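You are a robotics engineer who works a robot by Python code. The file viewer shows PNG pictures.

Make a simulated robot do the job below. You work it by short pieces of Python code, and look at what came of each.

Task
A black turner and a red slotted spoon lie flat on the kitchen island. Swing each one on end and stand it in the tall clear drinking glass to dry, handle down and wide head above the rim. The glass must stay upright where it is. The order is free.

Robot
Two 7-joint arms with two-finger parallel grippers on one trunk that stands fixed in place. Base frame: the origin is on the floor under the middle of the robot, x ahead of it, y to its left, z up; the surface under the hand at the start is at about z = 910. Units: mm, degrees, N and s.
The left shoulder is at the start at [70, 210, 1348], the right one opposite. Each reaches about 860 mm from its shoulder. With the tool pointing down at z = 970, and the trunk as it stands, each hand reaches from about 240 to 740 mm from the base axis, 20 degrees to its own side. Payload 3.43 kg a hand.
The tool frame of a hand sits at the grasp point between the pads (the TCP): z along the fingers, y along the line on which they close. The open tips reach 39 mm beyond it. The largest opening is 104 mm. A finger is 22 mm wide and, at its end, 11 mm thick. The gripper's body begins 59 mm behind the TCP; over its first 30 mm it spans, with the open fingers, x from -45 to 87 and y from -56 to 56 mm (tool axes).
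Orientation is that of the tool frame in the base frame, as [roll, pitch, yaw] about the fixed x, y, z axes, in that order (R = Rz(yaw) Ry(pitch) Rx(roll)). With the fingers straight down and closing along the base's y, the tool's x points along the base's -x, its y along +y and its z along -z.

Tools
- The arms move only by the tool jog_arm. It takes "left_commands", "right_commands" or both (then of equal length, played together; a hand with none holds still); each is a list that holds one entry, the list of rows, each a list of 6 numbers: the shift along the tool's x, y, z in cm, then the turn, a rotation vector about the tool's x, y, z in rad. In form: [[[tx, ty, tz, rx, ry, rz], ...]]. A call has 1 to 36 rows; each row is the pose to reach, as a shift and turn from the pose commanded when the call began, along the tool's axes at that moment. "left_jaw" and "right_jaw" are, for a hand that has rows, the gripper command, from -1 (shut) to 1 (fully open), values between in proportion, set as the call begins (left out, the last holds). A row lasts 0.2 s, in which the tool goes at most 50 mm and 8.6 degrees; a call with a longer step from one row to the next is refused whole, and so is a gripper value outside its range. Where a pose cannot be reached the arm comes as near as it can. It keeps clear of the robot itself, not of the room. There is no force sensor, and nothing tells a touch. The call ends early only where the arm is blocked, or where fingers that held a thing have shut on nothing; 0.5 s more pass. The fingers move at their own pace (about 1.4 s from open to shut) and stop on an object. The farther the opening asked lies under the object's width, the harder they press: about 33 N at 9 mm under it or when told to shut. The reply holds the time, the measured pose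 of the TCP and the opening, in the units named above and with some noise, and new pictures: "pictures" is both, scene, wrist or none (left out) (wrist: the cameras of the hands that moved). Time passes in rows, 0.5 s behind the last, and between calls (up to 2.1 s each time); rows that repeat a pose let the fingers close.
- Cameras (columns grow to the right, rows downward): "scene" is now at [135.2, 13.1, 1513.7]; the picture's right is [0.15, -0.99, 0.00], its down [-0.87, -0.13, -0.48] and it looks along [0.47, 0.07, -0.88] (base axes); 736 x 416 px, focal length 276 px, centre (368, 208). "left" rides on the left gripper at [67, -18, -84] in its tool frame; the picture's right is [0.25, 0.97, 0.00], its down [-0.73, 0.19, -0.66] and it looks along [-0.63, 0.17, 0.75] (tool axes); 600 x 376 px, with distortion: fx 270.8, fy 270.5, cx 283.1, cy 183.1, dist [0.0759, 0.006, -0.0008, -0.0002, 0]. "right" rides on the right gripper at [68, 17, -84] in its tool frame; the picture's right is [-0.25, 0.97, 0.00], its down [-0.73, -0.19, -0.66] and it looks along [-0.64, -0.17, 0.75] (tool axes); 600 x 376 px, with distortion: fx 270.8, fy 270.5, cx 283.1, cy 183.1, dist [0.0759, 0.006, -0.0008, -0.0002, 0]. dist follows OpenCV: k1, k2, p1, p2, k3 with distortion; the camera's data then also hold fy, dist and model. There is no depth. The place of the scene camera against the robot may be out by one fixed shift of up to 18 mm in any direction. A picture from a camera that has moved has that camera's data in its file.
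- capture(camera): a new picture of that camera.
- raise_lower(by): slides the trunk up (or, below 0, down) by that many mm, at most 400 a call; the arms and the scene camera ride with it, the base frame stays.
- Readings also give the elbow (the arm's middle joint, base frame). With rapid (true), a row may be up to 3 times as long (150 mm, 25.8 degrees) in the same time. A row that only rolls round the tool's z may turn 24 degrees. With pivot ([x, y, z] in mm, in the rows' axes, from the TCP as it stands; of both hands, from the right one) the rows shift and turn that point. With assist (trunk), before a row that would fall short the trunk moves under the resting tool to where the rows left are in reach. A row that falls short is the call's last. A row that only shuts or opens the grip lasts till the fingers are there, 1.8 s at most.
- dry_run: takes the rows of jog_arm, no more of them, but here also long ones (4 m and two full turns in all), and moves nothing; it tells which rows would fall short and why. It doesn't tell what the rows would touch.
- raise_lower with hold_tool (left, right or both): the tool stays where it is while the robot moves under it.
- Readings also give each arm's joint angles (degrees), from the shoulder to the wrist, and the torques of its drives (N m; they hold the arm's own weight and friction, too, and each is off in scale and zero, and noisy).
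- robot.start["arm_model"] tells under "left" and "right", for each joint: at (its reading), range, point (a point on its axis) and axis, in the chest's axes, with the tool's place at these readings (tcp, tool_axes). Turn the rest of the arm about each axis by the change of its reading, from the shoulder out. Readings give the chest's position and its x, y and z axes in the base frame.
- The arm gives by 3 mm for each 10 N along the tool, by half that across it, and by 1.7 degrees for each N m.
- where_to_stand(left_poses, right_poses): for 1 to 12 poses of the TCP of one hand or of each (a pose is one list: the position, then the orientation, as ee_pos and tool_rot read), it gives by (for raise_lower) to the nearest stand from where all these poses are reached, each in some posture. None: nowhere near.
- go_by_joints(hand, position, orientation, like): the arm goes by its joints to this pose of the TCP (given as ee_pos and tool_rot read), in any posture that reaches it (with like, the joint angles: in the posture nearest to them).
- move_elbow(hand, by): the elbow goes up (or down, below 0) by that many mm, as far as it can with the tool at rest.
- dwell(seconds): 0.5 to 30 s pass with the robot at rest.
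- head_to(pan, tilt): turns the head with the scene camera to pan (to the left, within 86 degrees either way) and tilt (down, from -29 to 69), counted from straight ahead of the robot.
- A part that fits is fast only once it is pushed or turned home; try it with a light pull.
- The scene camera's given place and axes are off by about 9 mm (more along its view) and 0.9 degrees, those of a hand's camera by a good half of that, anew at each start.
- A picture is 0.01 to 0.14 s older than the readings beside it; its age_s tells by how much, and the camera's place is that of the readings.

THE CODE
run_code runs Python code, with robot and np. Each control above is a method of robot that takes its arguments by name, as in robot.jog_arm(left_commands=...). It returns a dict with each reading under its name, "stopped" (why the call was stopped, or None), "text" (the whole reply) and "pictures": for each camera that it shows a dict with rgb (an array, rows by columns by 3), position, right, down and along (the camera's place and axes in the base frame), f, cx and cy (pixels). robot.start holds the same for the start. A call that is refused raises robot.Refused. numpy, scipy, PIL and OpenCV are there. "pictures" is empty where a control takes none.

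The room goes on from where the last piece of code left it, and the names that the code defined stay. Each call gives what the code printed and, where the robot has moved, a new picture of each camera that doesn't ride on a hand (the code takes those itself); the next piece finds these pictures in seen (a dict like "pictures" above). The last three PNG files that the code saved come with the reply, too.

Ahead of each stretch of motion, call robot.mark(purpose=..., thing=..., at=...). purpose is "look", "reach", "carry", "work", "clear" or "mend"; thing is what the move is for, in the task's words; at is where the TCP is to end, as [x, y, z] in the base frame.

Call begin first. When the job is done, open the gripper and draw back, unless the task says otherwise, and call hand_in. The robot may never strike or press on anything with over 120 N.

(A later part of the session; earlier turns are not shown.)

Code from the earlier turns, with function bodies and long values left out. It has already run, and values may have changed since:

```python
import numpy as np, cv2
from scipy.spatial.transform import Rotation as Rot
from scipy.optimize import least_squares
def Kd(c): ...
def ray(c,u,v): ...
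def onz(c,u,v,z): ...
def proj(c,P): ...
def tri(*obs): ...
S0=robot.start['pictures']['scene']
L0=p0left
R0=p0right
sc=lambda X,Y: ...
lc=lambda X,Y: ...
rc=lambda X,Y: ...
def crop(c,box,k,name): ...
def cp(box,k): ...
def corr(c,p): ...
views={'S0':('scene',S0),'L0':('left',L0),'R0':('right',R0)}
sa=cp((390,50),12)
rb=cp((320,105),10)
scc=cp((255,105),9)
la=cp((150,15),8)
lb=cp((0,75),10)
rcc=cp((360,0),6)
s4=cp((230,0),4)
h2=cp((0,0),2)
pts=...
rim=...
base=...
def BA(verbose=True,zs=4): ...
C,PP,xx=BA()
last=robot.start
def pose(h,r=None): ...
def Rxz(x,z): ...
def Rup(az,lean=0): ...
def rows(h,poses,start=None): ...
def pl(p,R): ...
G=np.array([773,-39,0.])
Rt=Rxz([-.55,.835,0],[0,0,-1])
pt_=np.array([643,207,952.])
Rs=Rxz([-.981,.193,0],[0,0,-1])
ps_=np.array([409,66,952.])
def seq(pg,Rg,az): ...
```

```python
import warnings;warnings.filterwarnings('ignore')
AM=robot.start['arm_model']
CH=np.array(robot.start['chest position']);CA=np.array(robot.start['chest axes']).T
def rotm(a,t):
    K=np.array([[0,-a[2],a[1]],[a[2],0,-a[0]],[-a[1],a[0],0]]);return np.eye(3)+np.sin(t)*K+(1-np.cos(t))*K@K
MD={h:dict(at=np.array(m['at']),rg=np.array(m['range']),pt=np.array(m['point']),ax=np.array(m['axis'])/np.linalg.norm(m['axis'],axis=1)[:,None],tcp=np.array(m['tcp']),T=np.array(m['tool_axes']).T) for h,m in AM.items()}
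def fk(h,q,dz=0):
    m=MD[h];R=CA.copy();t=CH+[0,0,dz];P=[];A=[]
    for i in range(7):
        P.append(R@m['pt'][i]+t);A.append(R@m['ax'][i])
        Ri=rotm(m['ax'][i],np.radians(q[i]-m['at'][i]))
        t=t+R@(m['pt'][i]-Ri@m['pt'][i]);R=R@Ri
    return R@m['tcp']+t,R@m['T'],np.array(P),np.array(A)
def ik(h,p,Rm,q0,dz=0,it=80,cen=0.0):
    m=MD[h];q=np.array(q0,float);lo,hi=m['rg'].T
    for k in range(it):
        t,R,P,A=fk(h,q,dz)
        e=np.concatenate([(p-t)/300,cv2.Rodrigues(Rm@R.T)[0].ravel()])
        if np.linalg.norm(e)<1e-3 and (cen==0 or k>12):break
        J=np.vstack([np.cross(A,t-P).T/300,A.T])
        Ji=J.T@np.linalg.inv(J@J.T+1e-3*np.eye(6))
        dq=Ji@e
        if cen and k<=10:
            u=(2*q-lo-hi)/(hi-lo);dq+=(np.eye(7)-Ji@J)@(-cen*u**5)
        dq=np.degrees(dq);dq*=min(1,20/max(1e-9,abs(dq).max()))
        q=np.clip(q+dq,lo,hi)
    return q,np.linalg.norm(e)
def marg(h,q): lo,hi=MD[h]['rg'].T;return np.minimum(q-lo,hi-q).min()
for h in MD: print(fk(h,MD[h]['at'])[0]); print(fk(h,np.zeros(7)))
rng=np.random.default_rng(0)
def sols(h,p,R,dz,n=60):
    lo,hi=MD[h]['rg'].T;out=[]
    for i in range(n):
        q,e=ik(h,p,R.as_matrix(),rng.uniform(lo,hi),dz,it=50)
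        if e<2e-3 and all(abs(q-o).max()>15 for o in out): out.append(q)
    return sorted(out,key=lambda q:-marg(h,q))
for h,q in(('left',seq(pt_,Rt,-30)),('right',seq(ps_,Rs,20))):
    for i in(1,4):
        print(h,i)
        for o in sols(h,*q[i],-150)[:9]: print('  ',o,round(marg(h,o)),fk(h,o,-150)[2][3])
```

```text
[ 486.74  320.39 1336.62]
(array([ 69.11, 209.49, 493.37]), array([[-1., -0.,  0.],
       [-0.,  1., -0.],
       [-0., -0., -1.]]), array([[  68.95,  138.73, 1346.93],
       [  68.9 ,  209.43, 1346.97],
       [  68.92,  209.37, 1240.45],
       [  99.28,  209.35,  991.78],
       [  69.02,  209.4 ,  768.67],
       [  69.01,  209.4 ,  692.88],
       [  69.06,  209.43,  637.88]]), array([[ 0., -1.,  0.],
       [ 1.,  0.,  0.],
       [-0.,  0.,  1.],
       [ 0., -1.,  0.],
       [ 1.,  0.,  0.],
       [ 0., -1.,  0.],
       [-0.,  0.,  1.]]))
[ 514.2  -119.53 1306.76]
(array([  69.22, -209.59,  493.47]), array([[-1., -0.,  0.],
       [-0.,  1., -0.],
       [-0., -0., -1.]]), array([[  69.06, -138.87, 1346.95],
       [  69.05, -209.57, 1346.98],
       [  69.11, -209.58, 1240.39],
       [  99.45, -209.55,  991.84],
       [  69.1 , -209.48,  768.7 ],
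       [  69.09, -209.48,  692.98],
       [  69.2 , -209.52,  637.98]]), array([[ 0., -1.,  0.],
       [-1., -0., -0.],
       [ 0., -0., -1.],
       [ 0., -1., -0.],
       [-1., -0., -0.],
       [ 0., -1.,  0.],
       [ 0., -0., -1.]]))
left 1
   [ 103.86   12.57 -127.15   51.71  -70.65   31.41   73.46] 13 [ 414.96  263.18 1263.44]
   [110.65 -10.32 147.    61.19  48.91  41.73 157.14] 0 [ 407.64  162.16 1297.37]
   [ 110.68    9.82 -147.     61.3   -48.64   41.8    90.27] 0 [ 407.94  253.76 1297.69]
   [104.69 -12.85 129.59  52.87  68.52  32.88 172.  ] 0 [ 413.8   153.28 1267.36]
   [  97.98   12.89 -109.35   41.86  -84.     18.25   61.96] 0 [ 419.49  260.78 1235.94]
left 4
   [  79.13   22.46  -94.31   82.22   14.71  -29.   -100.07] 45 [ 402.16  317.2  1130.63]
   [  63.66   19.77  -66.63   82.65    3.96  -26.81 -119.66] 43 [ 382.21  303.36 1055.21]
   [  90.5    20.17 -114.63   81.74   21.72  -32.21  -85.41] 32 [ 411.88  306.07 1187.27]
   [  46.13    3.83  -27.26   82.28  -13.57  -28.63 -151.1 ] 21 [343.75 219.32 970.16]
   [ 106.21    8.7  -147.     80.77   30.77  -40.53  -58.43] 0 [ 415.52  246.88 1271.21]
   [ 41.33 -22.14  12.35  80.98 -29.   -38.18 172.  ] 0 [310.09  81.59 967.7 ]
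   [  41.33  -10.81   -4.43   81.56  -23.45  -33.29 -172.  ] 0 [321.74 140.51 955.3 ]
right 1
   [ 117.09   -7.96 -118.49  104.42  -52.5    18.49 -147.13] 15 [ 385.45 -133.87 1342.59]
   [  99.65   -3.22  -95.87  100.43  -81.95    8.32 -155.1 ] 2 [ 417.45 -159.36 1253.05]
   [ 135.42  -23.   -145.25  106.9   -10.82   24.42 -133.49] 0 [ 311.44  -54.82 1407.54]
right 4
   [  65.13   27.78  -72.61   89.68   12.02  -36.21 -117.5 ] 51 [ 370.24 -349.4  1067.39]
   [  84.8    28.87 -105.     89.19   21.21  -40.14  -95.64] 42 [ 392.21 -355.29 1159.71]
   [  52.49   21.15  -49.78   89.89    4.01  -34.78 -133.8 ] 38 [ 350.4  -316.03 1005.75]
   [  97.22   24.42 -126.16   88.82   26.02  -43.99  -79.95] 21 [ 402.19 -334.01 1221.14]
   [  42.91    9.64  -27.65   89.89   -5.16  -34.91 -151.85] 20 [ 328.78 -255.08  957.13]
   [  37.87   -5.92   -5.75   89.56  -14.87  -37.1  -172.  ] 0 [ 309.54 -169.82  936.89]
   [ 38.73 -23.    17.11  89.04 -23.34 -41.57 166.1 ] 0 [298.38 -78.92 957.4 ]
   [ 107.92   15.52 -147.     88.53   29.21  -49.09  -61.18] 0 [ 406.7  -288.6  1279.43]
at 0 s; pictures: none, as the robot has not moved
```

```python
def interp(a,b,n):
    rv=(a[1].inv()*b[1]).as_rotvec()
    return [(a[0]+(b[0]-a[0])*t,a[1]*Rot.from_rotvec(rv*t)) for t in np.arange(1,n+1)/n]
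def dense(W):
    out=[]
    for a,b in zip(W[:-1],W[1:]):
        n=int(max(np.linalg.norm(b[0]-a[0])/30,np.degrees((a[1].inv()*b[1]).magnitude())/8))+1
        out.append(interp(a,b,n))
    return out
def sim(h,q,W,dz):
    for seg in dense(W):
        mm=999;ee=0
        for p,R in seg:
            q,e=ik(h,p,R.as_matrix(),q,dz,cen=.15,it=30);mm=min(mm,marg(h,q));ee=max(ee,e)
        print('   ',p,np.round(q),'marg',round(mm),'err',round(ee,3),'elbow',np.round(fk(h,q,dz)[2][3]))
    return q
Rs=Rxz([.981,-.193,0],[0,0,-1]);FL=Rot.from_rotvec([0,0,np.pi])
for dz in(-120,-170,-220):
    print('dz',dz,'right')
    p0,Rr=pose('right');Ru=Rup(25)*FL;c=G-Ru.apply([0,0,30])
    W=[(p0+[0,0,dz],Rr),(ps_+[0,0,90],Rs),(ps_,Rs),(ps_+[0,0,100],Rs),(c+[0,0,1260],Ru),(c+[0,0,1095],Ru),(c+[0,0,1095]-Ru.apply([0,0,120]),Ru)]
    print(np.degrees((Ru*Rs.inv()).as_rotvec()))
    sim('right',MD['right']['at'],W,dz)
    print('left')
    q,e=ik('left',pt_+[0,0,90],Rt.as_matrix(),[105,12,-130,52,-68,32,75],dz,cen=.15)
    sim('left',q,seq(pt_,Rt,-40),dz)
```

```text
dz -120 right
[ 111.27   13.53 -106.57]
    [ 409.   66. 1042.] [ 120.   -4. -109.  104.  -63.   24.   30.] marg 8 err 0.0 elbow [ 380. -154. 1393.]
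    [409.  66. 952.] [ 106.   -6. -111.  102.  -64.   11.   29.] marg 17 err 0.0 elbow [ 408. -145. 1316.]
    [ 409.   66. 1052.] [ 120.   -4. -108.  104.  -64.   25.   30.] marg 18 err 0.0 elbow [ 377. -156. 1398.]
    [ 745.81  -51.68 1260.  ] [ 76.  28. -58.  91. -16. -36.  75.] marg 22 err 0.0 elbow [ 388. -355. 1161.]
    [ 745.81  -51.68 1095.  ] [ 57.  27. -63.  87.   7. -26.  57.] marg 50 err 0.0 elbow [ 353. -346. 1060.]
    [ 637.05 -102.39 1095.  ] [ 46.  42. -59. 114.  11. -36.  53.] marg 30 err 0.0 elbow [ 284. -426. 1042.]
left
    [643. 207. 952.] [  99.   13. -122.   49.  -72.   26.   71.] marg 10 err 0.0 elbow [ 419.  264. 1267.]
    [ 643.  207. 1052.] [ 111.   10. -131.   50.  -75.   39.   70.] marg 9 err 0.0 elbow [ 406.  251. 1335.]
    [ 750.02  -19.72 1260.  ] [ 92.  26. -86.  81.  -5. -15. -89.] marg 9 err 0.0 elbow [ 402.  336. 1241.]
    [ 750.02  -19.72 1095.  ] [  72.   24.  -85.   76.   10.  -10. -106.] marg 47 err 0.0 elbow [ 391.  324. 1124.]
    [ 773.  -39. 1090.] [  77.   19.  -84.   68.   -5.  -10. -100.] marg 42 err 0.0 elbow [ 407.  295. 1153.]
dz -170 right
[ 111.27   13.53 -106.57]
    [ 409.   66. 1042.] [ 126.   -3. -107.  103.  -62.   31.   29.] marg 8 err 0.0 elbow [ 358. -159. 1379.]
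    [409.  66. 952.] [ 114.   -5. -110.  104.  -63.   18.   30.] marg 18 err 0.0 elbow [ 394. -149. 1310.]
    [ 409.   66. 1052.] [ 127.   -3. -106.  102.  -63.   32.   29.] marg 18 err 0.0 elbow [ 355. -160. 1384.]
    [ 745.81  -51.68 1260.  ] [ 83.  28. -59.  89. -23. -36.  82.] marg 22 err 0.0 elbow [ 394. -353. 1154.]
    [ 745.81  -51.68 1095.  ] [ 63.  28. -63.  90.   1. -30.  62.] marg 51 err 0.0 elbow [ 366. -354. 1042.]
    [ 637.05 -102.39 1095.  ] [ 53.  43. -59. 117.   3. -41.  62.] marg 27 err 0.0 elbow [ 301. -434. 1025.]
left
    [643. 207. 952.] [ 106.   12. -126.   51.  -73.   32.   72.] marg 10 err 0.0 elbow [ 413.  261. 1254.]
    [ 643.  207. 1052.] [ 117.    7. -139.   47.  -74.   50.   69.] marg 8 err 0.0 elbow [ 396.  232. 1316.]
    [ 750.02  -19.72 1260.  ] [ 97.  25. -84.  79. -11. -14. -85.] marg 9 err 0.0 elbow [ 401.  331. 1220.]
    [ 750.02  -19.72 1095.  ] [  77.   25.  -83.   79.    4.  -13. -103.] marg 48 err 0.0 elbow [ 396.  331. 1102.]
    [ 773.  -39. 1090.] [ 82.  19. -82.  70. -11. -12. -97.] marg 42 err 0.0 elbow [ 411.  299. 1132.]
dz -220 right
[ 111.27   13.53 -106.57]
    [ 409.   66. 1042.] [ 133.   -3. -107.  100.  -63.   39.   27.] marg 8 err 0.0 elbow [ 334. -162. 1361.]
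    [409.  66. 952.] [ 121.   -4. -108.  104.  -63.   25.   30.] marg 19 err 0.0 elbow [ 376. -155. 1300.]
    [ 409.   66. 1052.] [ 134.   -3. -106.   99.  -64.   40.   26.] marg 19 err 0.0 elbow [ 330. -163. 1365.]
    [ 745.81  -51.68 1260.  ] [ 91.  27. -60.  85. -29. -34.  88.] marg 22 err 0.0 elbow [ 397. -347. 1146.]
    [ 745.81  -51.68 1095.  ] [ 69.  29. -62.  91.  -5. -34.  68.] marg 51 err 0.0 elbow [ 376. -359. 1025.]
    [ 637.05 -102.39 1095.  ] [ 61.  44. -57. 119.  -8. -44.  73.] marg 25 err 0.0 elbow [ 316. -438. 1009.]
left
    [643. 207. 952.] [ 111.   10. -132.   50.  -74.   40.   71.] marg 1 err 0.0 elbow [ 405.  251. 1237.]
    [ 643.  207. 1052.] [ 121.    2. -147.   42.  -74.   64.   65.] marg 0 err 0.117 elbow [ 388.  203. 1286.]
    [ 750.02  -19.72 1260.  ] [102.  23. -82.  75. -17. -12. -83.] marg 2 err 0.0 elbow [ 399.  323. 1200.]
    [ 750.02  -19.72 1095.  ] [ 81.  25. -81.  81.  -2. -15. -99.] marg 47 err 0.0 elbow [ 400.  334. 1081.]
    [ 773.  -39. 1090.] [ 87.  19. -80.  71. -16. -12. -94.] marg 42 err 0.0 elbow [ 413.  300. 1112.]
at 0 s; pictures: none, as the robot has not moved
```

```python
robot.mark(purpose='reach',thing='red slotted spoon',at=[409,66,952])
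last=robot.raise_lower(by=-120);print(last['text'])
last=robot.head_to(pan=4,tilt=44);print(last['text'])
S1=last['pictures']['scene']
L1=robot.capture(camera='left')['pictures']['left'];R1=robot.capture(camera='right')['pictures']['right']
def full(c,name,k=2): crop(c,(0,0,c['rgb'].shape[1],c['rgb'].shape[0]),k,name)
full(S1,'a.png');full(L1,'b.png');full(R1,'c.png')
Ru=Rup(25)*FL;c=G-Ru.apply([0,0,30])
W=[(ps_+[0,0,90],Rs),(ps_,Rs),(ps_+[0,0,100],Rs),(c+[0,0,1260],Ru),(c+[0,0,1095],Ru),(c+[0,0,1095]-Ru.apply([0,0,120]),Ru)]
print(robot.dry_run(right_commands=[rows('right',W)])['text'])
```

```text
time: 2.1
left_ee_pos: [492.1, 321.1, 1217.3]
left_tool_rot: [-179.8, 0.0, -180.0]
left_finger_gap: 104.0
left_joint angles: [-33.4, 146.2, 42.8, 90.3, -82.4, 43.8, 130.1]
left_joint torques: [13.57, 5.8, 5.83, -3.85, 0.04, -0.16, 0.0]
left_elbow: [259.2, 390.1, 1472.0]
right_ee_pos: [519.2, -117.6, 1186.6]
right_tool_rot: [179.9, -0.1, -180.0]
right_finger_gap: 104.1
right_joint angles: [130.6, 16.5, -112.4, 86.9, -83.7, 38.9, 154.8]
right_joint torques: [17.13, 1.79, 5.48, -4.53, 0.12, -0.06, -0.09]
right_elbow: [342.4, -280.7, 1446.0]
trunk travel left (down, up): [-723.0, 217.0]
chest position: [5.8, 0.8, 1229.0]
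chest axes: [[1.0, 0.0, -0.0038], [0.0, 1.0, -0.0007], [0.0038, 0.0007, 1.0]]
head pan, tilt: [8.5, 61.3]
time: 3.3
left_ee_pos: [493.1, 320.7, 1215.6]
left_tool_rot: [-179.8, -0.1, 179.9]
left_finger_gap: 104.0
left_joint angles: [-33.4, 146.2, 42.8, 90.4, -82.4, 43.8, 130.1]
left_joint torques: [14.03, 6.09, 5.6, -3.86, -0.04, -0.09, -0.01]
left_elbow: [259.2, 390.1, 1472.0]
right_ee_pos: [519.5, -117.5, 1186.1]
right_tool_rot: [179.9, -0.1, -180.0]
right_finger_gap: 104.1
right_joint angles: [130.5, 16.5, -112.4, 87.0, -83.7, 38.8, 154.8]
right_joint torques: [17.81, 1.53, 5.74, -4.69, 0.06, -0.05, -0.01]
right_elbow: [342.8, -281.3, 1443.9]
trunk travel left (down, up): [-723.0, 217.0]
chest position: [6.2, 0.9, 1229.0]
chest axes: [[1.0, 0.0, -0.004], [0.0, 1.0, -0.0008], [0.004, 0.0008, 1.0]]
head pan, tilt: [3.9, 44.1]
every row is in reach
at 3 s; pictures: scene, a.png, b.png, c.png
```

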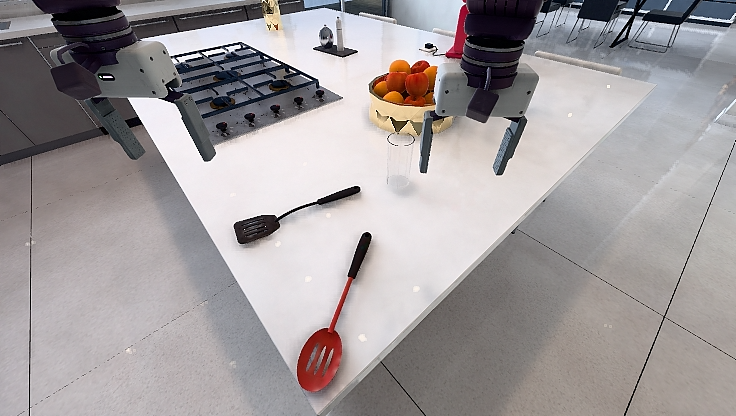

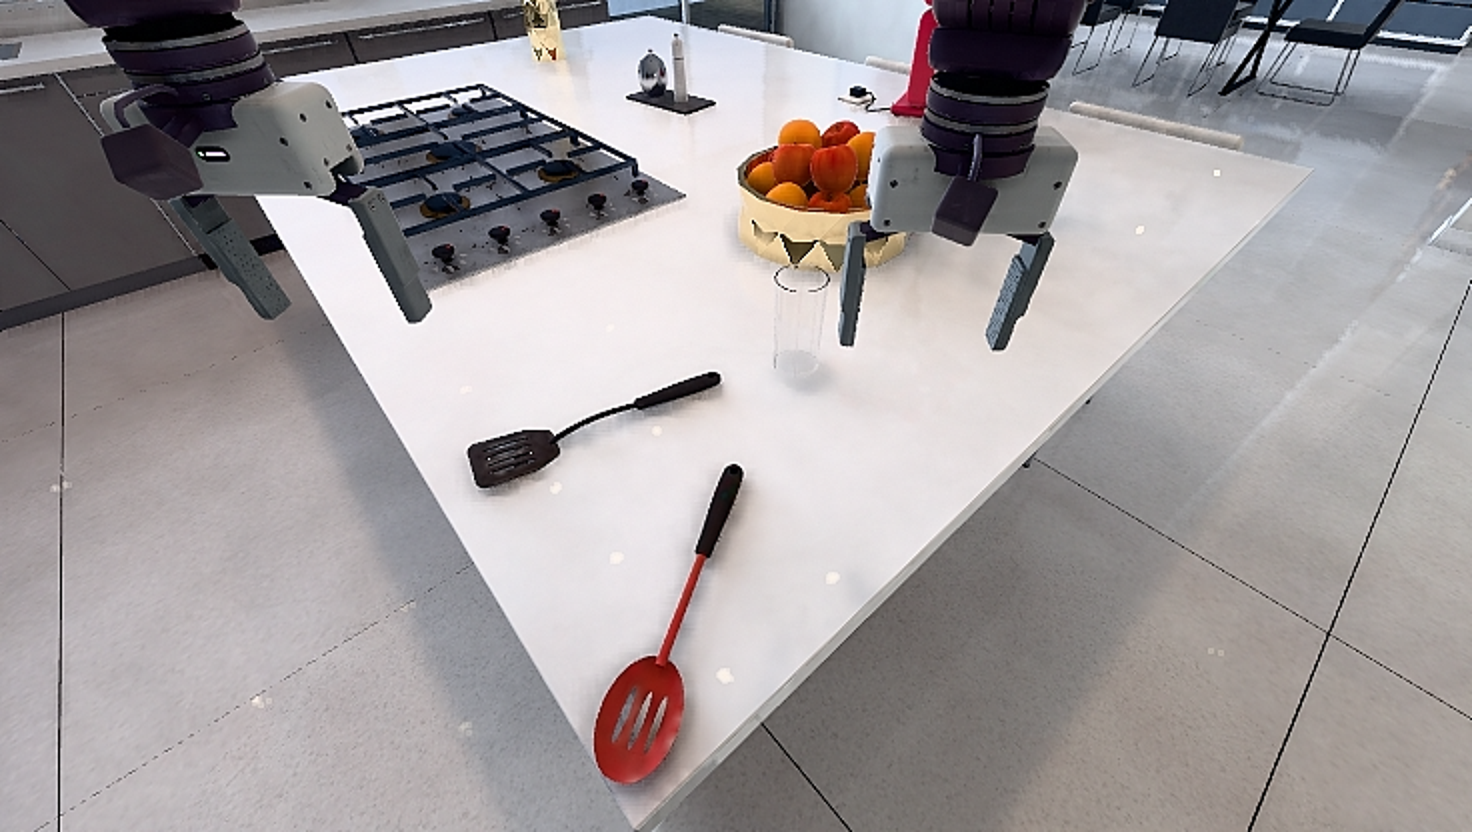

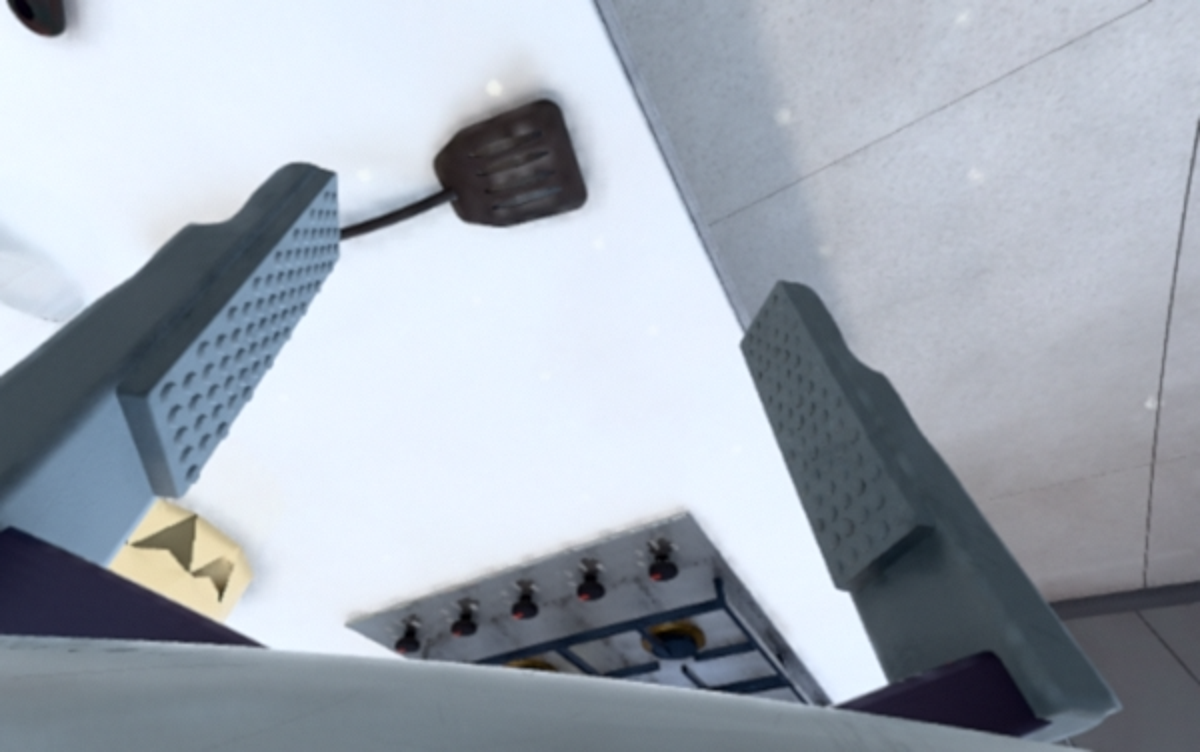

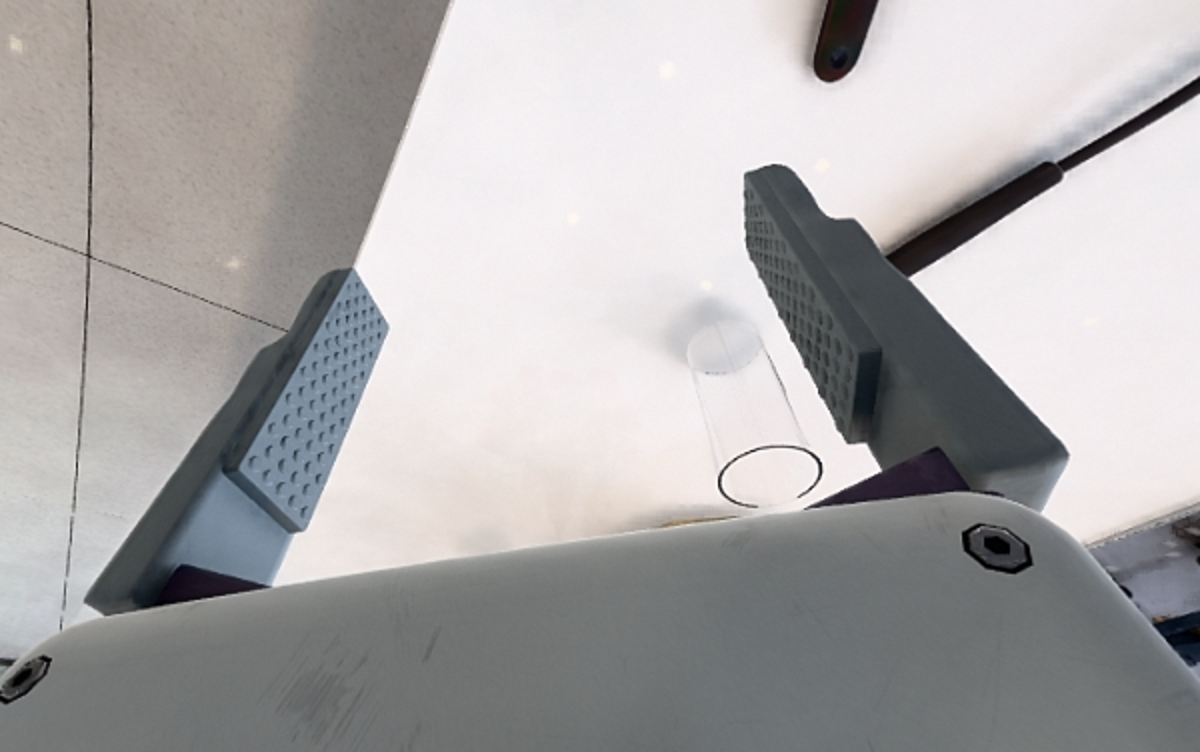

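```python
def retime(fn,vmax=38,wmax=7.8,ramp=2.5,nmin=3):
    # fn(t)->pose, t in 0..1 ; returns eased rows
    T=np.linspace(0,1,401);Ps=[fn(t) for t in T]
    d=[max(np.linalg.norm(b[0]-a[0])/vmax,np.degrees((a[1].inv()*b[1]).magnitude())/wmax)+1e-9 for a,b in zip(Ps[:-1],Ps[1:])]
    S=np.concatenate([[0],np.cumsum(d)]);n=nmin
    while True:
        k=np.arange(n);w=np.minimum(1,np.minimum(k+1,n-k)/ramp)
        if w.sum()>=S[-1]:break
        n+=1
    return [fn(t) for t in np.interp(np.cumsum(w)/w.sum()*S[-1],S,T)]
def bez(P,t):
    P=[np.array(p,float) for p in P]
    while len(P)>1:P=[a+(b-a)*t for a,b in zip(P[:-1],P[1:])]
    return P[0]
def ss(t,a=0,b=1): u=np.clip((t-a)/(b-a),0,1);return u*u*(3-2*u)
def curve(a,b,via=(),r0=None,r1=1):
    rv=(a[1].inv()*b[1]).as_rotvec()
    return lambda t:(bez([a[0],*via,b[0]],t),a[1]*Rot.from_rotvec(rv*(t if r0 is None else ss(t,r0,r1))))
jaw=lambda mm:mm/52-1
def go(h,poses,j=None,pics='both'):
    global last
    kw={h+'_commands':[rows(h,poses)],'pictures':pics}
    if j is not None:kw[h+'_jaw']=j
    last=robot.jog_arm(**kw)
    p,R=pose(h)
    print('n',len(poses),'stopped',last['stopped'],'pos',p,'err',p-poses[-1][0],np.degrees((R*poses[-1][1].inv()).as_rotvec()),'gap',last[h+'_finger_gap'])
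    print(last[h+'_joint angles'],last[h+'_joint torques'],last['chest position'])
    return last['pictures']
P=retime(curve(pose('right'),(ps_+[0,0,55],Rs),via=[ps_+[10,-15,170]]))
d=robot.dry_run(right_commands=[rows('right',P)])['text'];print(len(P),d)
if 'every row' in d:
    pc=go('right',P,jaw(44));S2,R2=pc['scene'],pc['right'];full(R2,'a.png');full(S2,'b.png')
    crop(R1,(330,150,430,265),10,'c.png')
```

```text
24 every row is in reach
n 24 stopped None pos [ 408.4   64.6 1006.7] err [-0.6 -1.4 -0.3] [ 0.02  0.1  -0.07] gap 43.6
[124.6, -8.7, -122.0, 107.2, -45.0, 22.4, 36.3] [16.3, 6.36, 5.19, -2.89, -0.05, -0.08, -0.04] [3.4, 2.0, 1228.4]
at 9 s; pictures: scene, a.png, b.png, c.png
```

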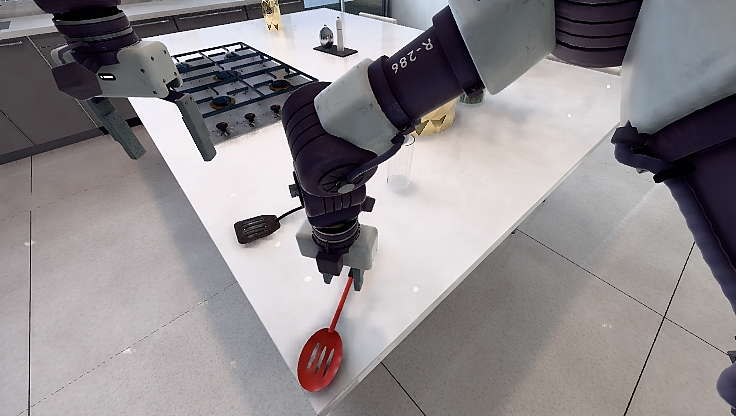

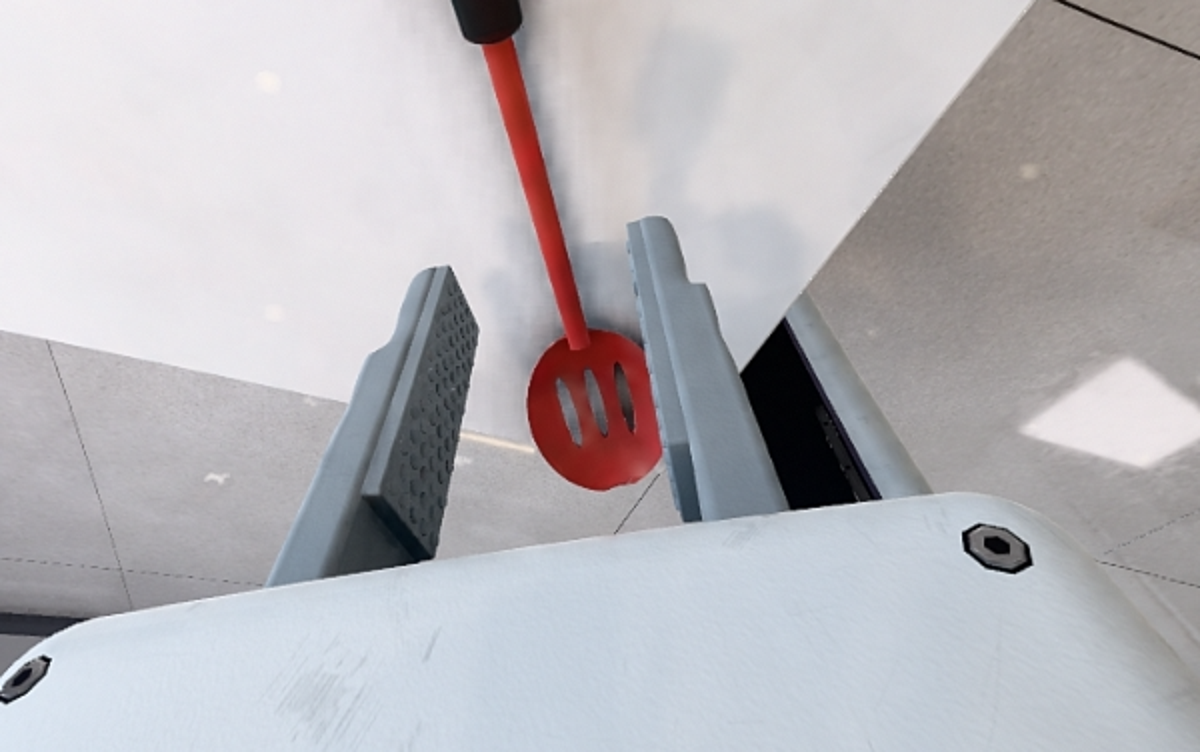

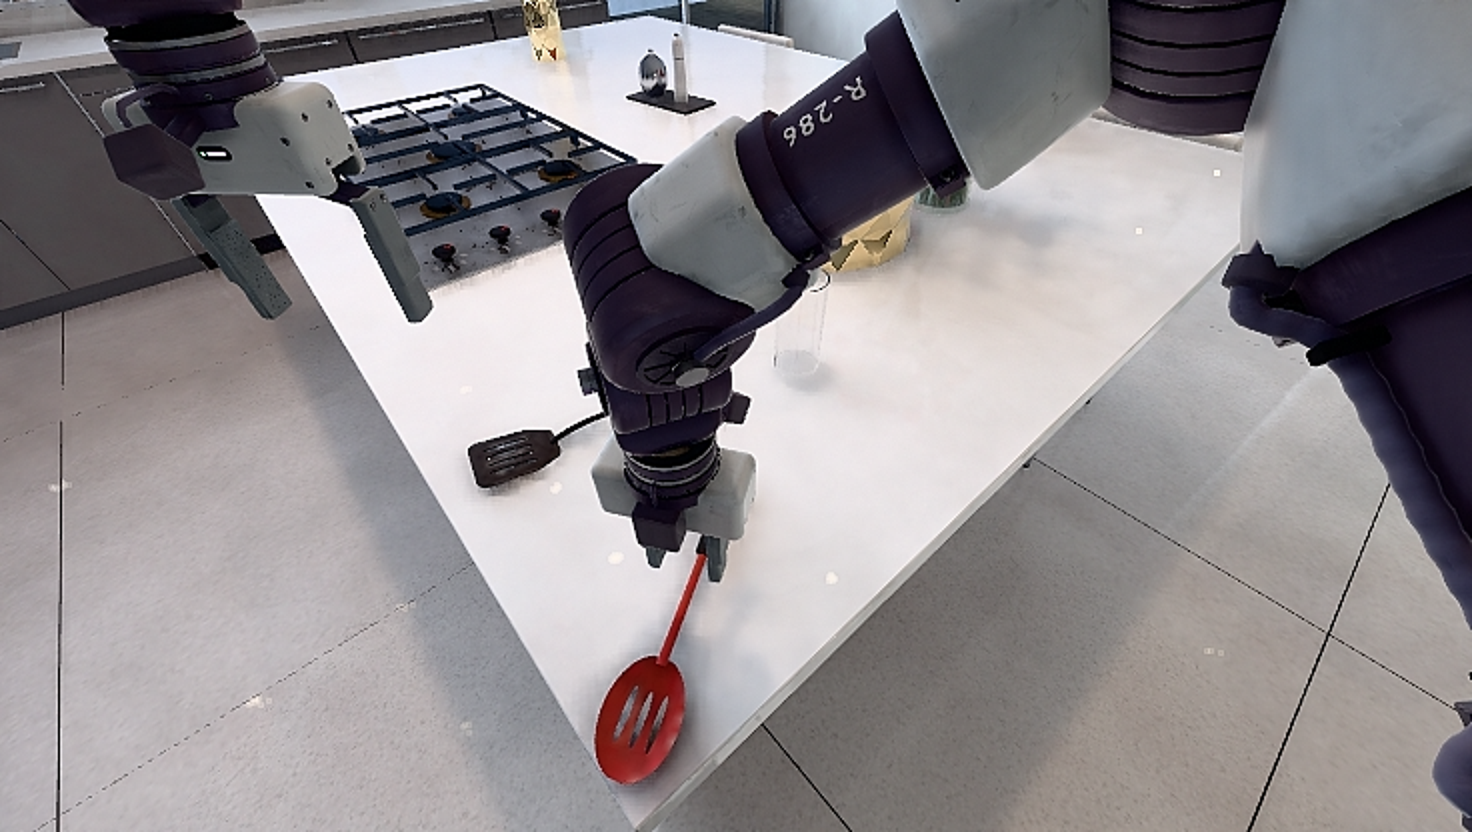

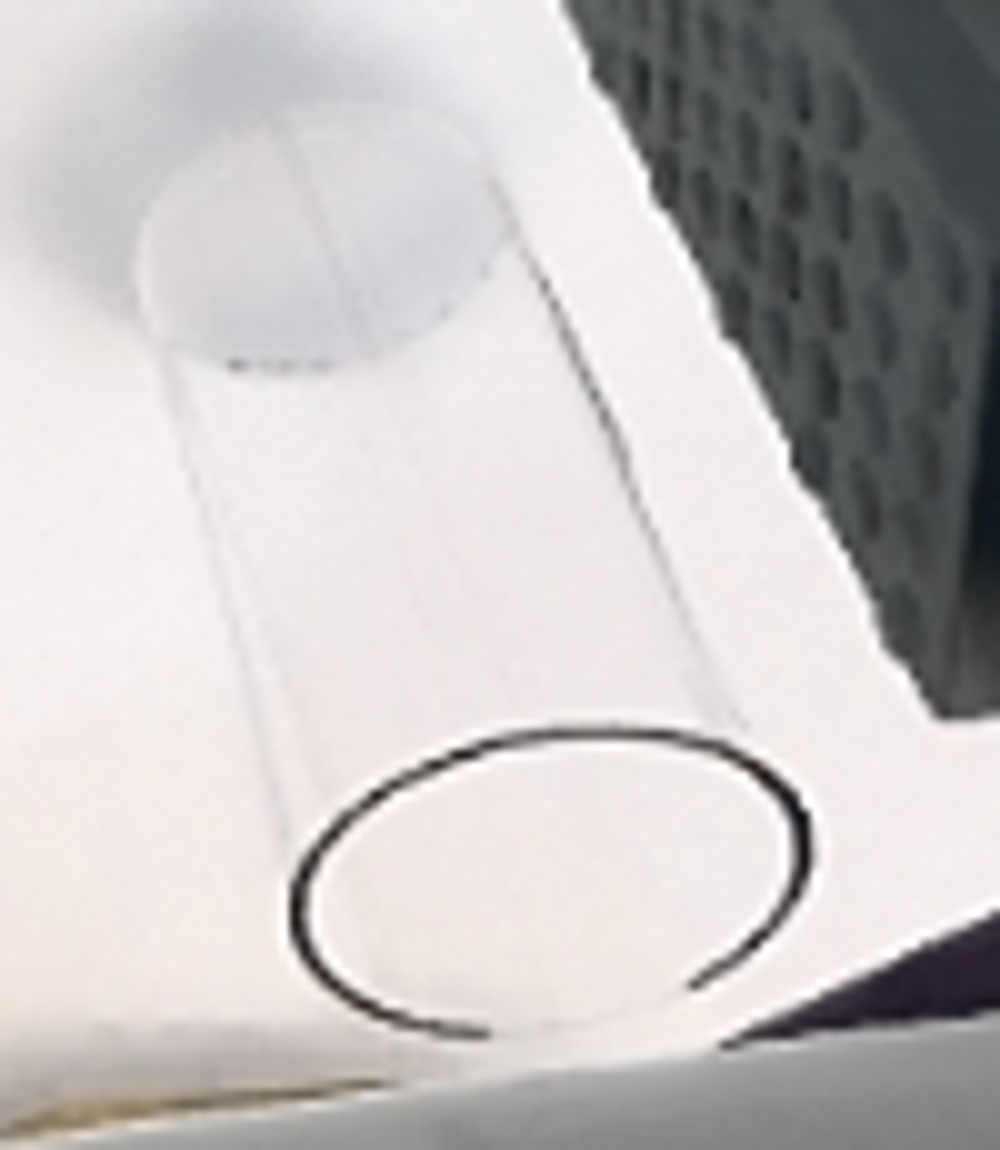

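```python
pR2=pose('right')
crop(S1,(280,225,390,416),7,'a.png');crop(R2,(190,0,370,260),5,'b.png');crop(S1,(225,120,525,255),5,'c.png')
```

```text
at 9 s; pictures: a.png, b.png, c.png
```

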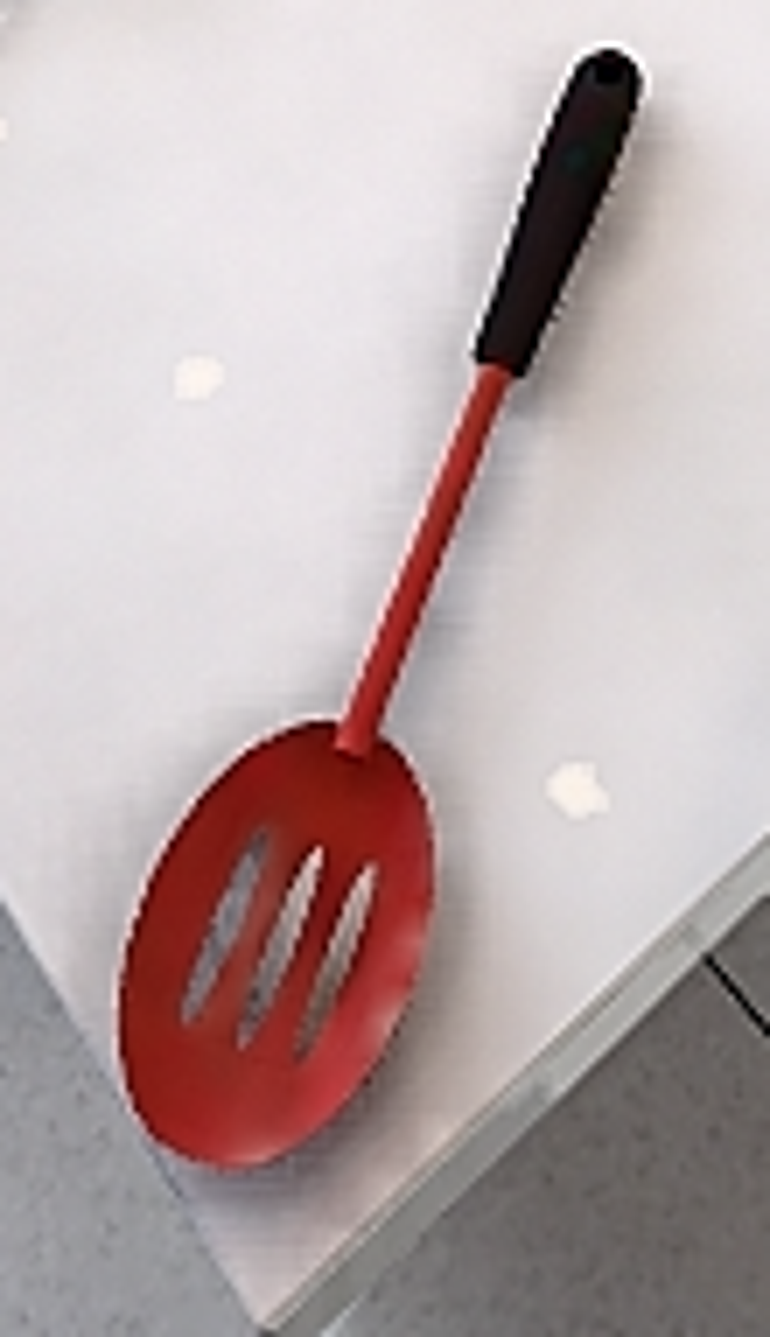

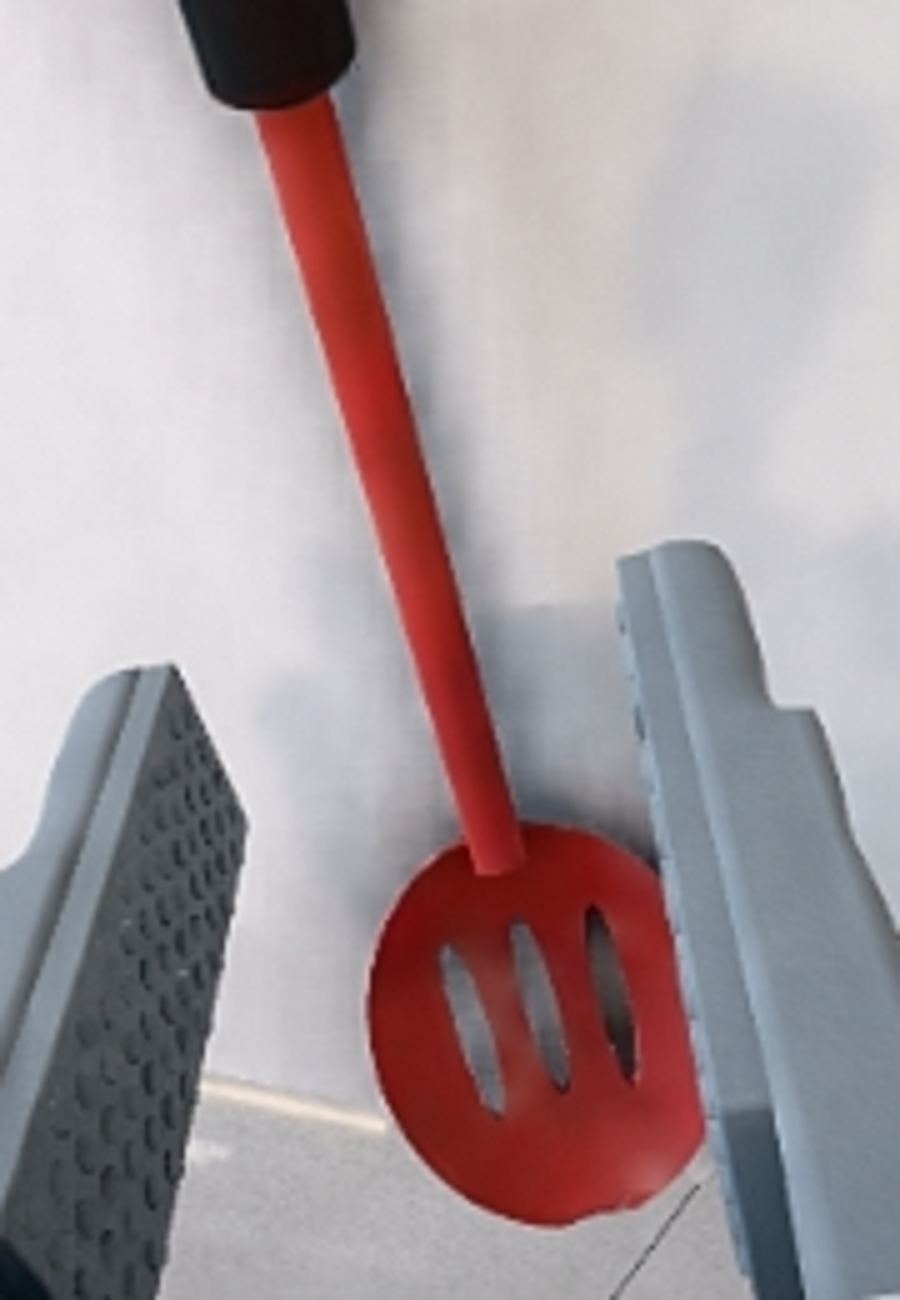

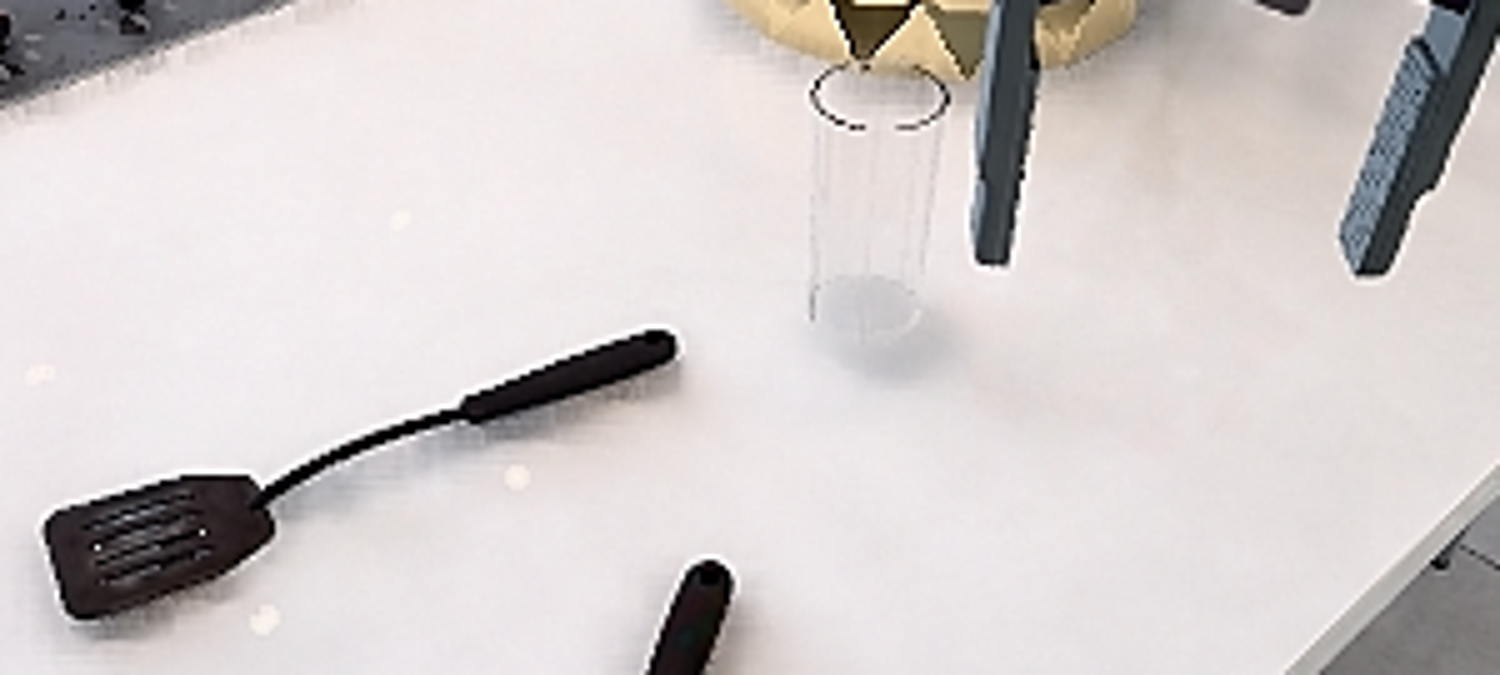

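```python
views.update(S1=('scene',S1),L1=('left',L1),R1=('right',R1),R2=('right',R2),S2=('scene',S2))
s7=cp((280,225),7);r5=cp((190,0),5);s5=cp((225,120),5);r10=cp((330,150),10)
pts['t_neck']+=[('S1',s5(464,410)),('R1',h2(1059,169))]
pts['t_head']+=[('S1',s5(263,497)),('L1',h2(447,195))]
pts['t_c1']+=[('S1',s5(47,520)),('L1',h2(584,204))]
pts['t_c2']+=[('S1',s5(72,616)),('L1',h2(553,100))]
pts['s_end']+=[('S1',s7(618,48)),('R1',h2(827,82)),('L1',h2(59,34))]
pts['s_hole']+=[('S1',s7(609,73)),('R1',h2(838,57))]
pts['st1']+=[('L1',h2(688,510))]
pts['st2']+=[('S1',h2(686,196)),('L1',h2(345,624))]
pts['s_neck']=[('S0',s4(549,808)),('S1',s7(497,362)),('R2',r5(290,108))]
pts['s_rod']=[('S1',s7(352,753)),('R2',r5(499,873))]
for n,a,b in[('sl1',(266,826),(445,944)),('sl2',(319,845),(517,921)),('sl3',(371,862),(592,904)),('sl4',(185,1026),(501,1116)),('sl5',(241,1050),(565,1091)),('sl6',(299,1061),(632,1081))]:
    pts[n]=[('S1',s7(*a)),('R2',r5(*b))]
pts['s_tip']=[('S1',s7(212,1167)),('R2',r5(585,1220))]
rim['R1']=[r10(*a) for a in[(297,910),(320,855),(380,795),(470,753),(590,732),(700,742),(775,780),(803,850),(775,920),(700,985),(480,1032),(400,1020),(325,975)]]
rim['S1']=[s5(*a) for a in[(813,97),(828,72),(930,73),(948,98),(935,118),(905,128),(855,127),(825,116)]]
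base['R1']=[r10(*a) for a in[(137,270),(165,185),(270,118),(370,98),(460,130),(500,200),(450,305),(370,355),(300,367),(235,365),(165,335)]]
base['S1']=[s5(*a) for a in[(868,275),(912,290),(920,310),(895,338),(830,287)]]
edges=[{'S1':[s7(2,903),s7(255,1325)],'R2':[h2(2,330),h2(345,403)],'L0':[h2(599,2),h2(740,325)],'L1':[h2(592,2),h2(740,325)],'S0':[s4(2,542),s4(368,1085)]},
 {'S1':[s7(275,1322),s7(768,832),h2(1310,170)],'R0':[h2(462,2),h2(365,258)],'R1':[h2(449,2),h2(356,260)],'R2':[h2(1030,2),h2(745,365)],'S0':[s4(450,1178),s4(1198,615)]}]
def tp(ps,v): return ps[0]+ps[1].apply(v)
pR0=pose('right',robot.start);pL0=pose('left',robot.start)
pR1=(np.array([519.4,-117.5,1186.3]),pR0[1]);pL1=(np.array([492.6,320.9,1216.4]),pL0[1])
known=[('R0',pR0,[11,-52,39],h2(352,268)),('R0',pR0,[-11,-52,39],h2(388,326)),('R0',pR0,[11,52,39],h2(745,173)),('R0',pR0,[-11,52,39],h2(745,243)),
('R2',pR2,[11,-21.8,39],r5(172,664)),('R2',pR2,[-11,-21.8,39],r5(247,822)),('R2',pR2,[11,21.8,39],r5(618,560)),
('L0',pL0,[11,-52,39],h2(336,173)),('L0',pL0,[-11,-52,39],h2(339,254)),('L0',pL0,[11,52,39],h2(778,281)),('L0',pL0,[-11,52,39],h2(741,345)),
('S1',pR1,[11,52,39],s5(1008,266)),('S1',pR1,[11,-52,39],s5(1356,276)),('S1',pL1,[11,-52,39],h2(413,323)),('S1',pL1,[11,52,39],h2(273,320))]
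for v,ps,t,uv in known: print(v,t,proj(views[v][1],tp(ps,t))[0]-uv)
def cc(k,c,P=None):
    P=P or PP;d=corr(c,P[k])
    if k=='scene':d['position']=d['position']+P['shift']
    return d
def onzs(c,UV,z):
    K,d=Kd(c);xy=cv2.undistortPoints(np.array(UV,float)[:,None],K,d)[:,0]
    r=xy[:,:1]*c['right']+xy[:,1:]*c['down']+c['along'];o=c['position']
    return o+r*((z-o[2])/r[:,2:])
def BA(zs=4,show=True):
    names=list(pts);vn=list(views);nv=len(vn)
    X0=[tri(*[(views[v][1],*uv) for v,uv in pts[n]])[0] for n in names]
    x0=np.concatenate([np.zeros(18),[770,-42,1050,32,30,910],np.zeros(3),[np.radians(134),-100,np.radians(44),220],[0,0,4],np.zeros(6*nv),np.ravel(X0)]);b=34+6*nv
    def cams(x):
        P={'scene':x[0:6],'left':x[6:12],'right':x[12:18],'shift':x[24:27]}
        return {v:corr(cc(*views[v],P),x[34+6*i:40+6*i]) for i,v in enumerate(vn)},P
    def f(x):
        C,P=cams(x);r=[]
        r+=list(P['scene']/[5,5,8,.6,.6,.6])+list(P['left']/[3,3,4,.4,.4,.4])+list(P['right']/[3,3,4,.4,.4,.4])+list(P['shift']/9)
        r+=list(x[34:b]/np.tile([.7,.7,.7,.08,.08,.08],nv))+[x[31]/1.,x[32]/.7,(x[33]-4)/3]
        gx,gy,gz,gr,br,zt=x[18:24];r.append((zt-910)/zs)
        for v,ps,t,uv in known: r+=list((proj(C[v],tp(ps,np.array(t)+[np.sign(t[0])*x[31],0,x[32]]))[0]-uv)/1.2)
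        for i,n in enumerate(names):
            X=x[b+3*i:b+3+3*i]
            for v,uv in pts[n]: r+=list((proj(C[v],X)[0]-uv)/(1.5 if n in('s_end','s_tip','t_end') else .7))
            if n.startswith('st'): r.append((X[2]-zt-2)/2)
        for D,z,rr,sg in((rim,gz,gr,1),(base,zt+x[33],br,2)):
            for v,l in D.items():
                Q=onzs(C[v],l,z);dist=np.linalg.norm(Q-C[v]['position'],axis=1)
                r+=list((np.hypot(Q[:,0]-gx,Q[:,1]-gy)-rr)/(dist/270)/sg)
        for j,D in enumerate(edges):
            a,dd=x[27+2*j:29+2*j]
            for v,l in D.items():
                Q=onzs(C[v],l,zt);dist=np.linalg.norm(Q-C[v]['position'],axis=1)
                r+=list((Q[:,0]*np.cos(a)+Q[:,1]*np.sin(a)-dd)/(dist/270)/1.)
        return np.array(r)
    o=least_squares(f,x0,x_scale='jac',max_nfev=15)
    o=least_squares(f,o.x,loss='soft_l1',f_scale=1.5,x_scale='jac',max_nfev=20)
    x=o.x;sd=np.sqrt(np.diag(np.linalg.inv(o.jac.T@o.jac)));C,P=cams(x)
    print('cost',o.cost,len(o.fun));print(P);print('glass',x[18:24],sd[18:24],x[31:34],np.degrees(x[[27,29]]))
    XX={}
    for i,n in enumerate(names):
        X=XX[n]=x[b+3*i:b+3+3*i]
        if show:print(n,X,sd[b+3*i:b+3+3*i],[round(float(np.linalg.norm(proj(C[v],X)[0]-uv)),1) for v,uv in pts[n]])
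    return C,P,x,XX
C,PP,xx,XX=BA()
```

```text
R0 [11, -52, 39] [ 3.07 -3.19]
R0 [-11, -52, 39] [4.94 1.18]
R0 [11, 52, 39] [17.28 -7.76]
R0 [-11, 52, 39] [16.87  0.78]
R2 [11, -21.8, 39] [ 10.79 -13.58]
R2 [-11, -21.8, 39] [10.6  -9.67]
R2 [11, 21.8, 39] [  8.77 -14.17]
L0 [11, -52, 39] [ 7.59 -4.63]
L0 [-11, -52, 39] [ 6.38 -2.35]
L0 [11, 52, 39] [-4.87 -6.32]
L0 [-11, 52, 39] [-5.82 -5.6 ]
S1 [11, 52, 39] [3.32 8.14]
S1 [11, -52, 39] [0.73 9.12]
S1 [11, -52, 39] [2.73 5.43]
S1 [11, 52, 39] [6.31 4.15]
cost 52.589394849918584 327
{'scene': array([ 1.74,  1.36,  6.64, -0.82, -0.47,  0.54]), 'left': array([ 0.42, -2.88,  7.47,  0.24, -0.07, -0.1 ]), 'right': array([ 4.23, -1.37, -7.98, -0.51,  0.38,  0.04]), 'shift': array([-3.  , -9.36, -1.63])}
glass [ 775.75  -37.52 1046.45   32.91   30.81  902.48] [2.14 1.13 1.91 0.32 0.79 1.91] [-0.96 -0.29  5.12] [134.9  45.1]
t_neck [669.62 169.78 918.26] [2.19 1.3  2.47] [0.4, 0.8, 0.2, 0.2, 0.4]
t_head [608.57 261.26 910.81] [2.26 1.29 3.21] [0.2, 0.7, 0.5, 0.2]
t_c1 [586.27 358.4  916.86] [2.36 1.66 3.88] [0.6, 0.3, 0.9, 0.5]
t_c2 [525.81 320.13 919.84] [1.82 1.31 3.16] [0.1, 0.5, 0.6, 0.1]
s_end [579.81  33.43 906.75] [1.95 1.35 3.15] [1.4, 1.6, 0.3, 2.1, 0.7, 2.8]
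s_hole [565.21  34.47 918.62] [2.04 1.15 3.47] [0.1, 0.4, 0.1, 0.3]
st1 [935.13 589.06 904.15] [4.5  3.4  2.74] [0.4, 0.7, 0.4]
st2 [1336.8   193.18  904.4 ] [7.71 2.96 2.78] [0.8, 0.5, 0.2, 0.5]
s_neck [453.98  58.16 920.6 ] [0.66 0.84 3.  ] [0.2, 0.4, 0.1]
s_rod [343.36  83.59 917.78] [1.2  1.   2.17] [0.3, 0.1]
sl1 [326.85 102.18 910.66] [1.24 1.12 2.22] [0.3, 0.2]
sl2 [324.16  88.81 908.1 ] [1.26 1.06 2.24] [0.3, 0.1]
sl3 [321.32  75.16 907.27] [1.28 1.01 2.24] [0.4, 0.2]
sl4 [281.36 111.84 913.4 ] [1.37 1.2  2.18] [0.3, 0.2]
sl5 [278.34  98.72 909.31] [1.39 1.16 2.21] [0.3, 0.2]
sl6 [276.73  84.8  910.64] [1.39 1.1  2.19] [0.2, 0.1]
s_tip [253.32 103.69 922.38] [2.19 2.36 2.92] [3.6, 1.6]
at 9 s; pictures: none, as the robot has not moved
```

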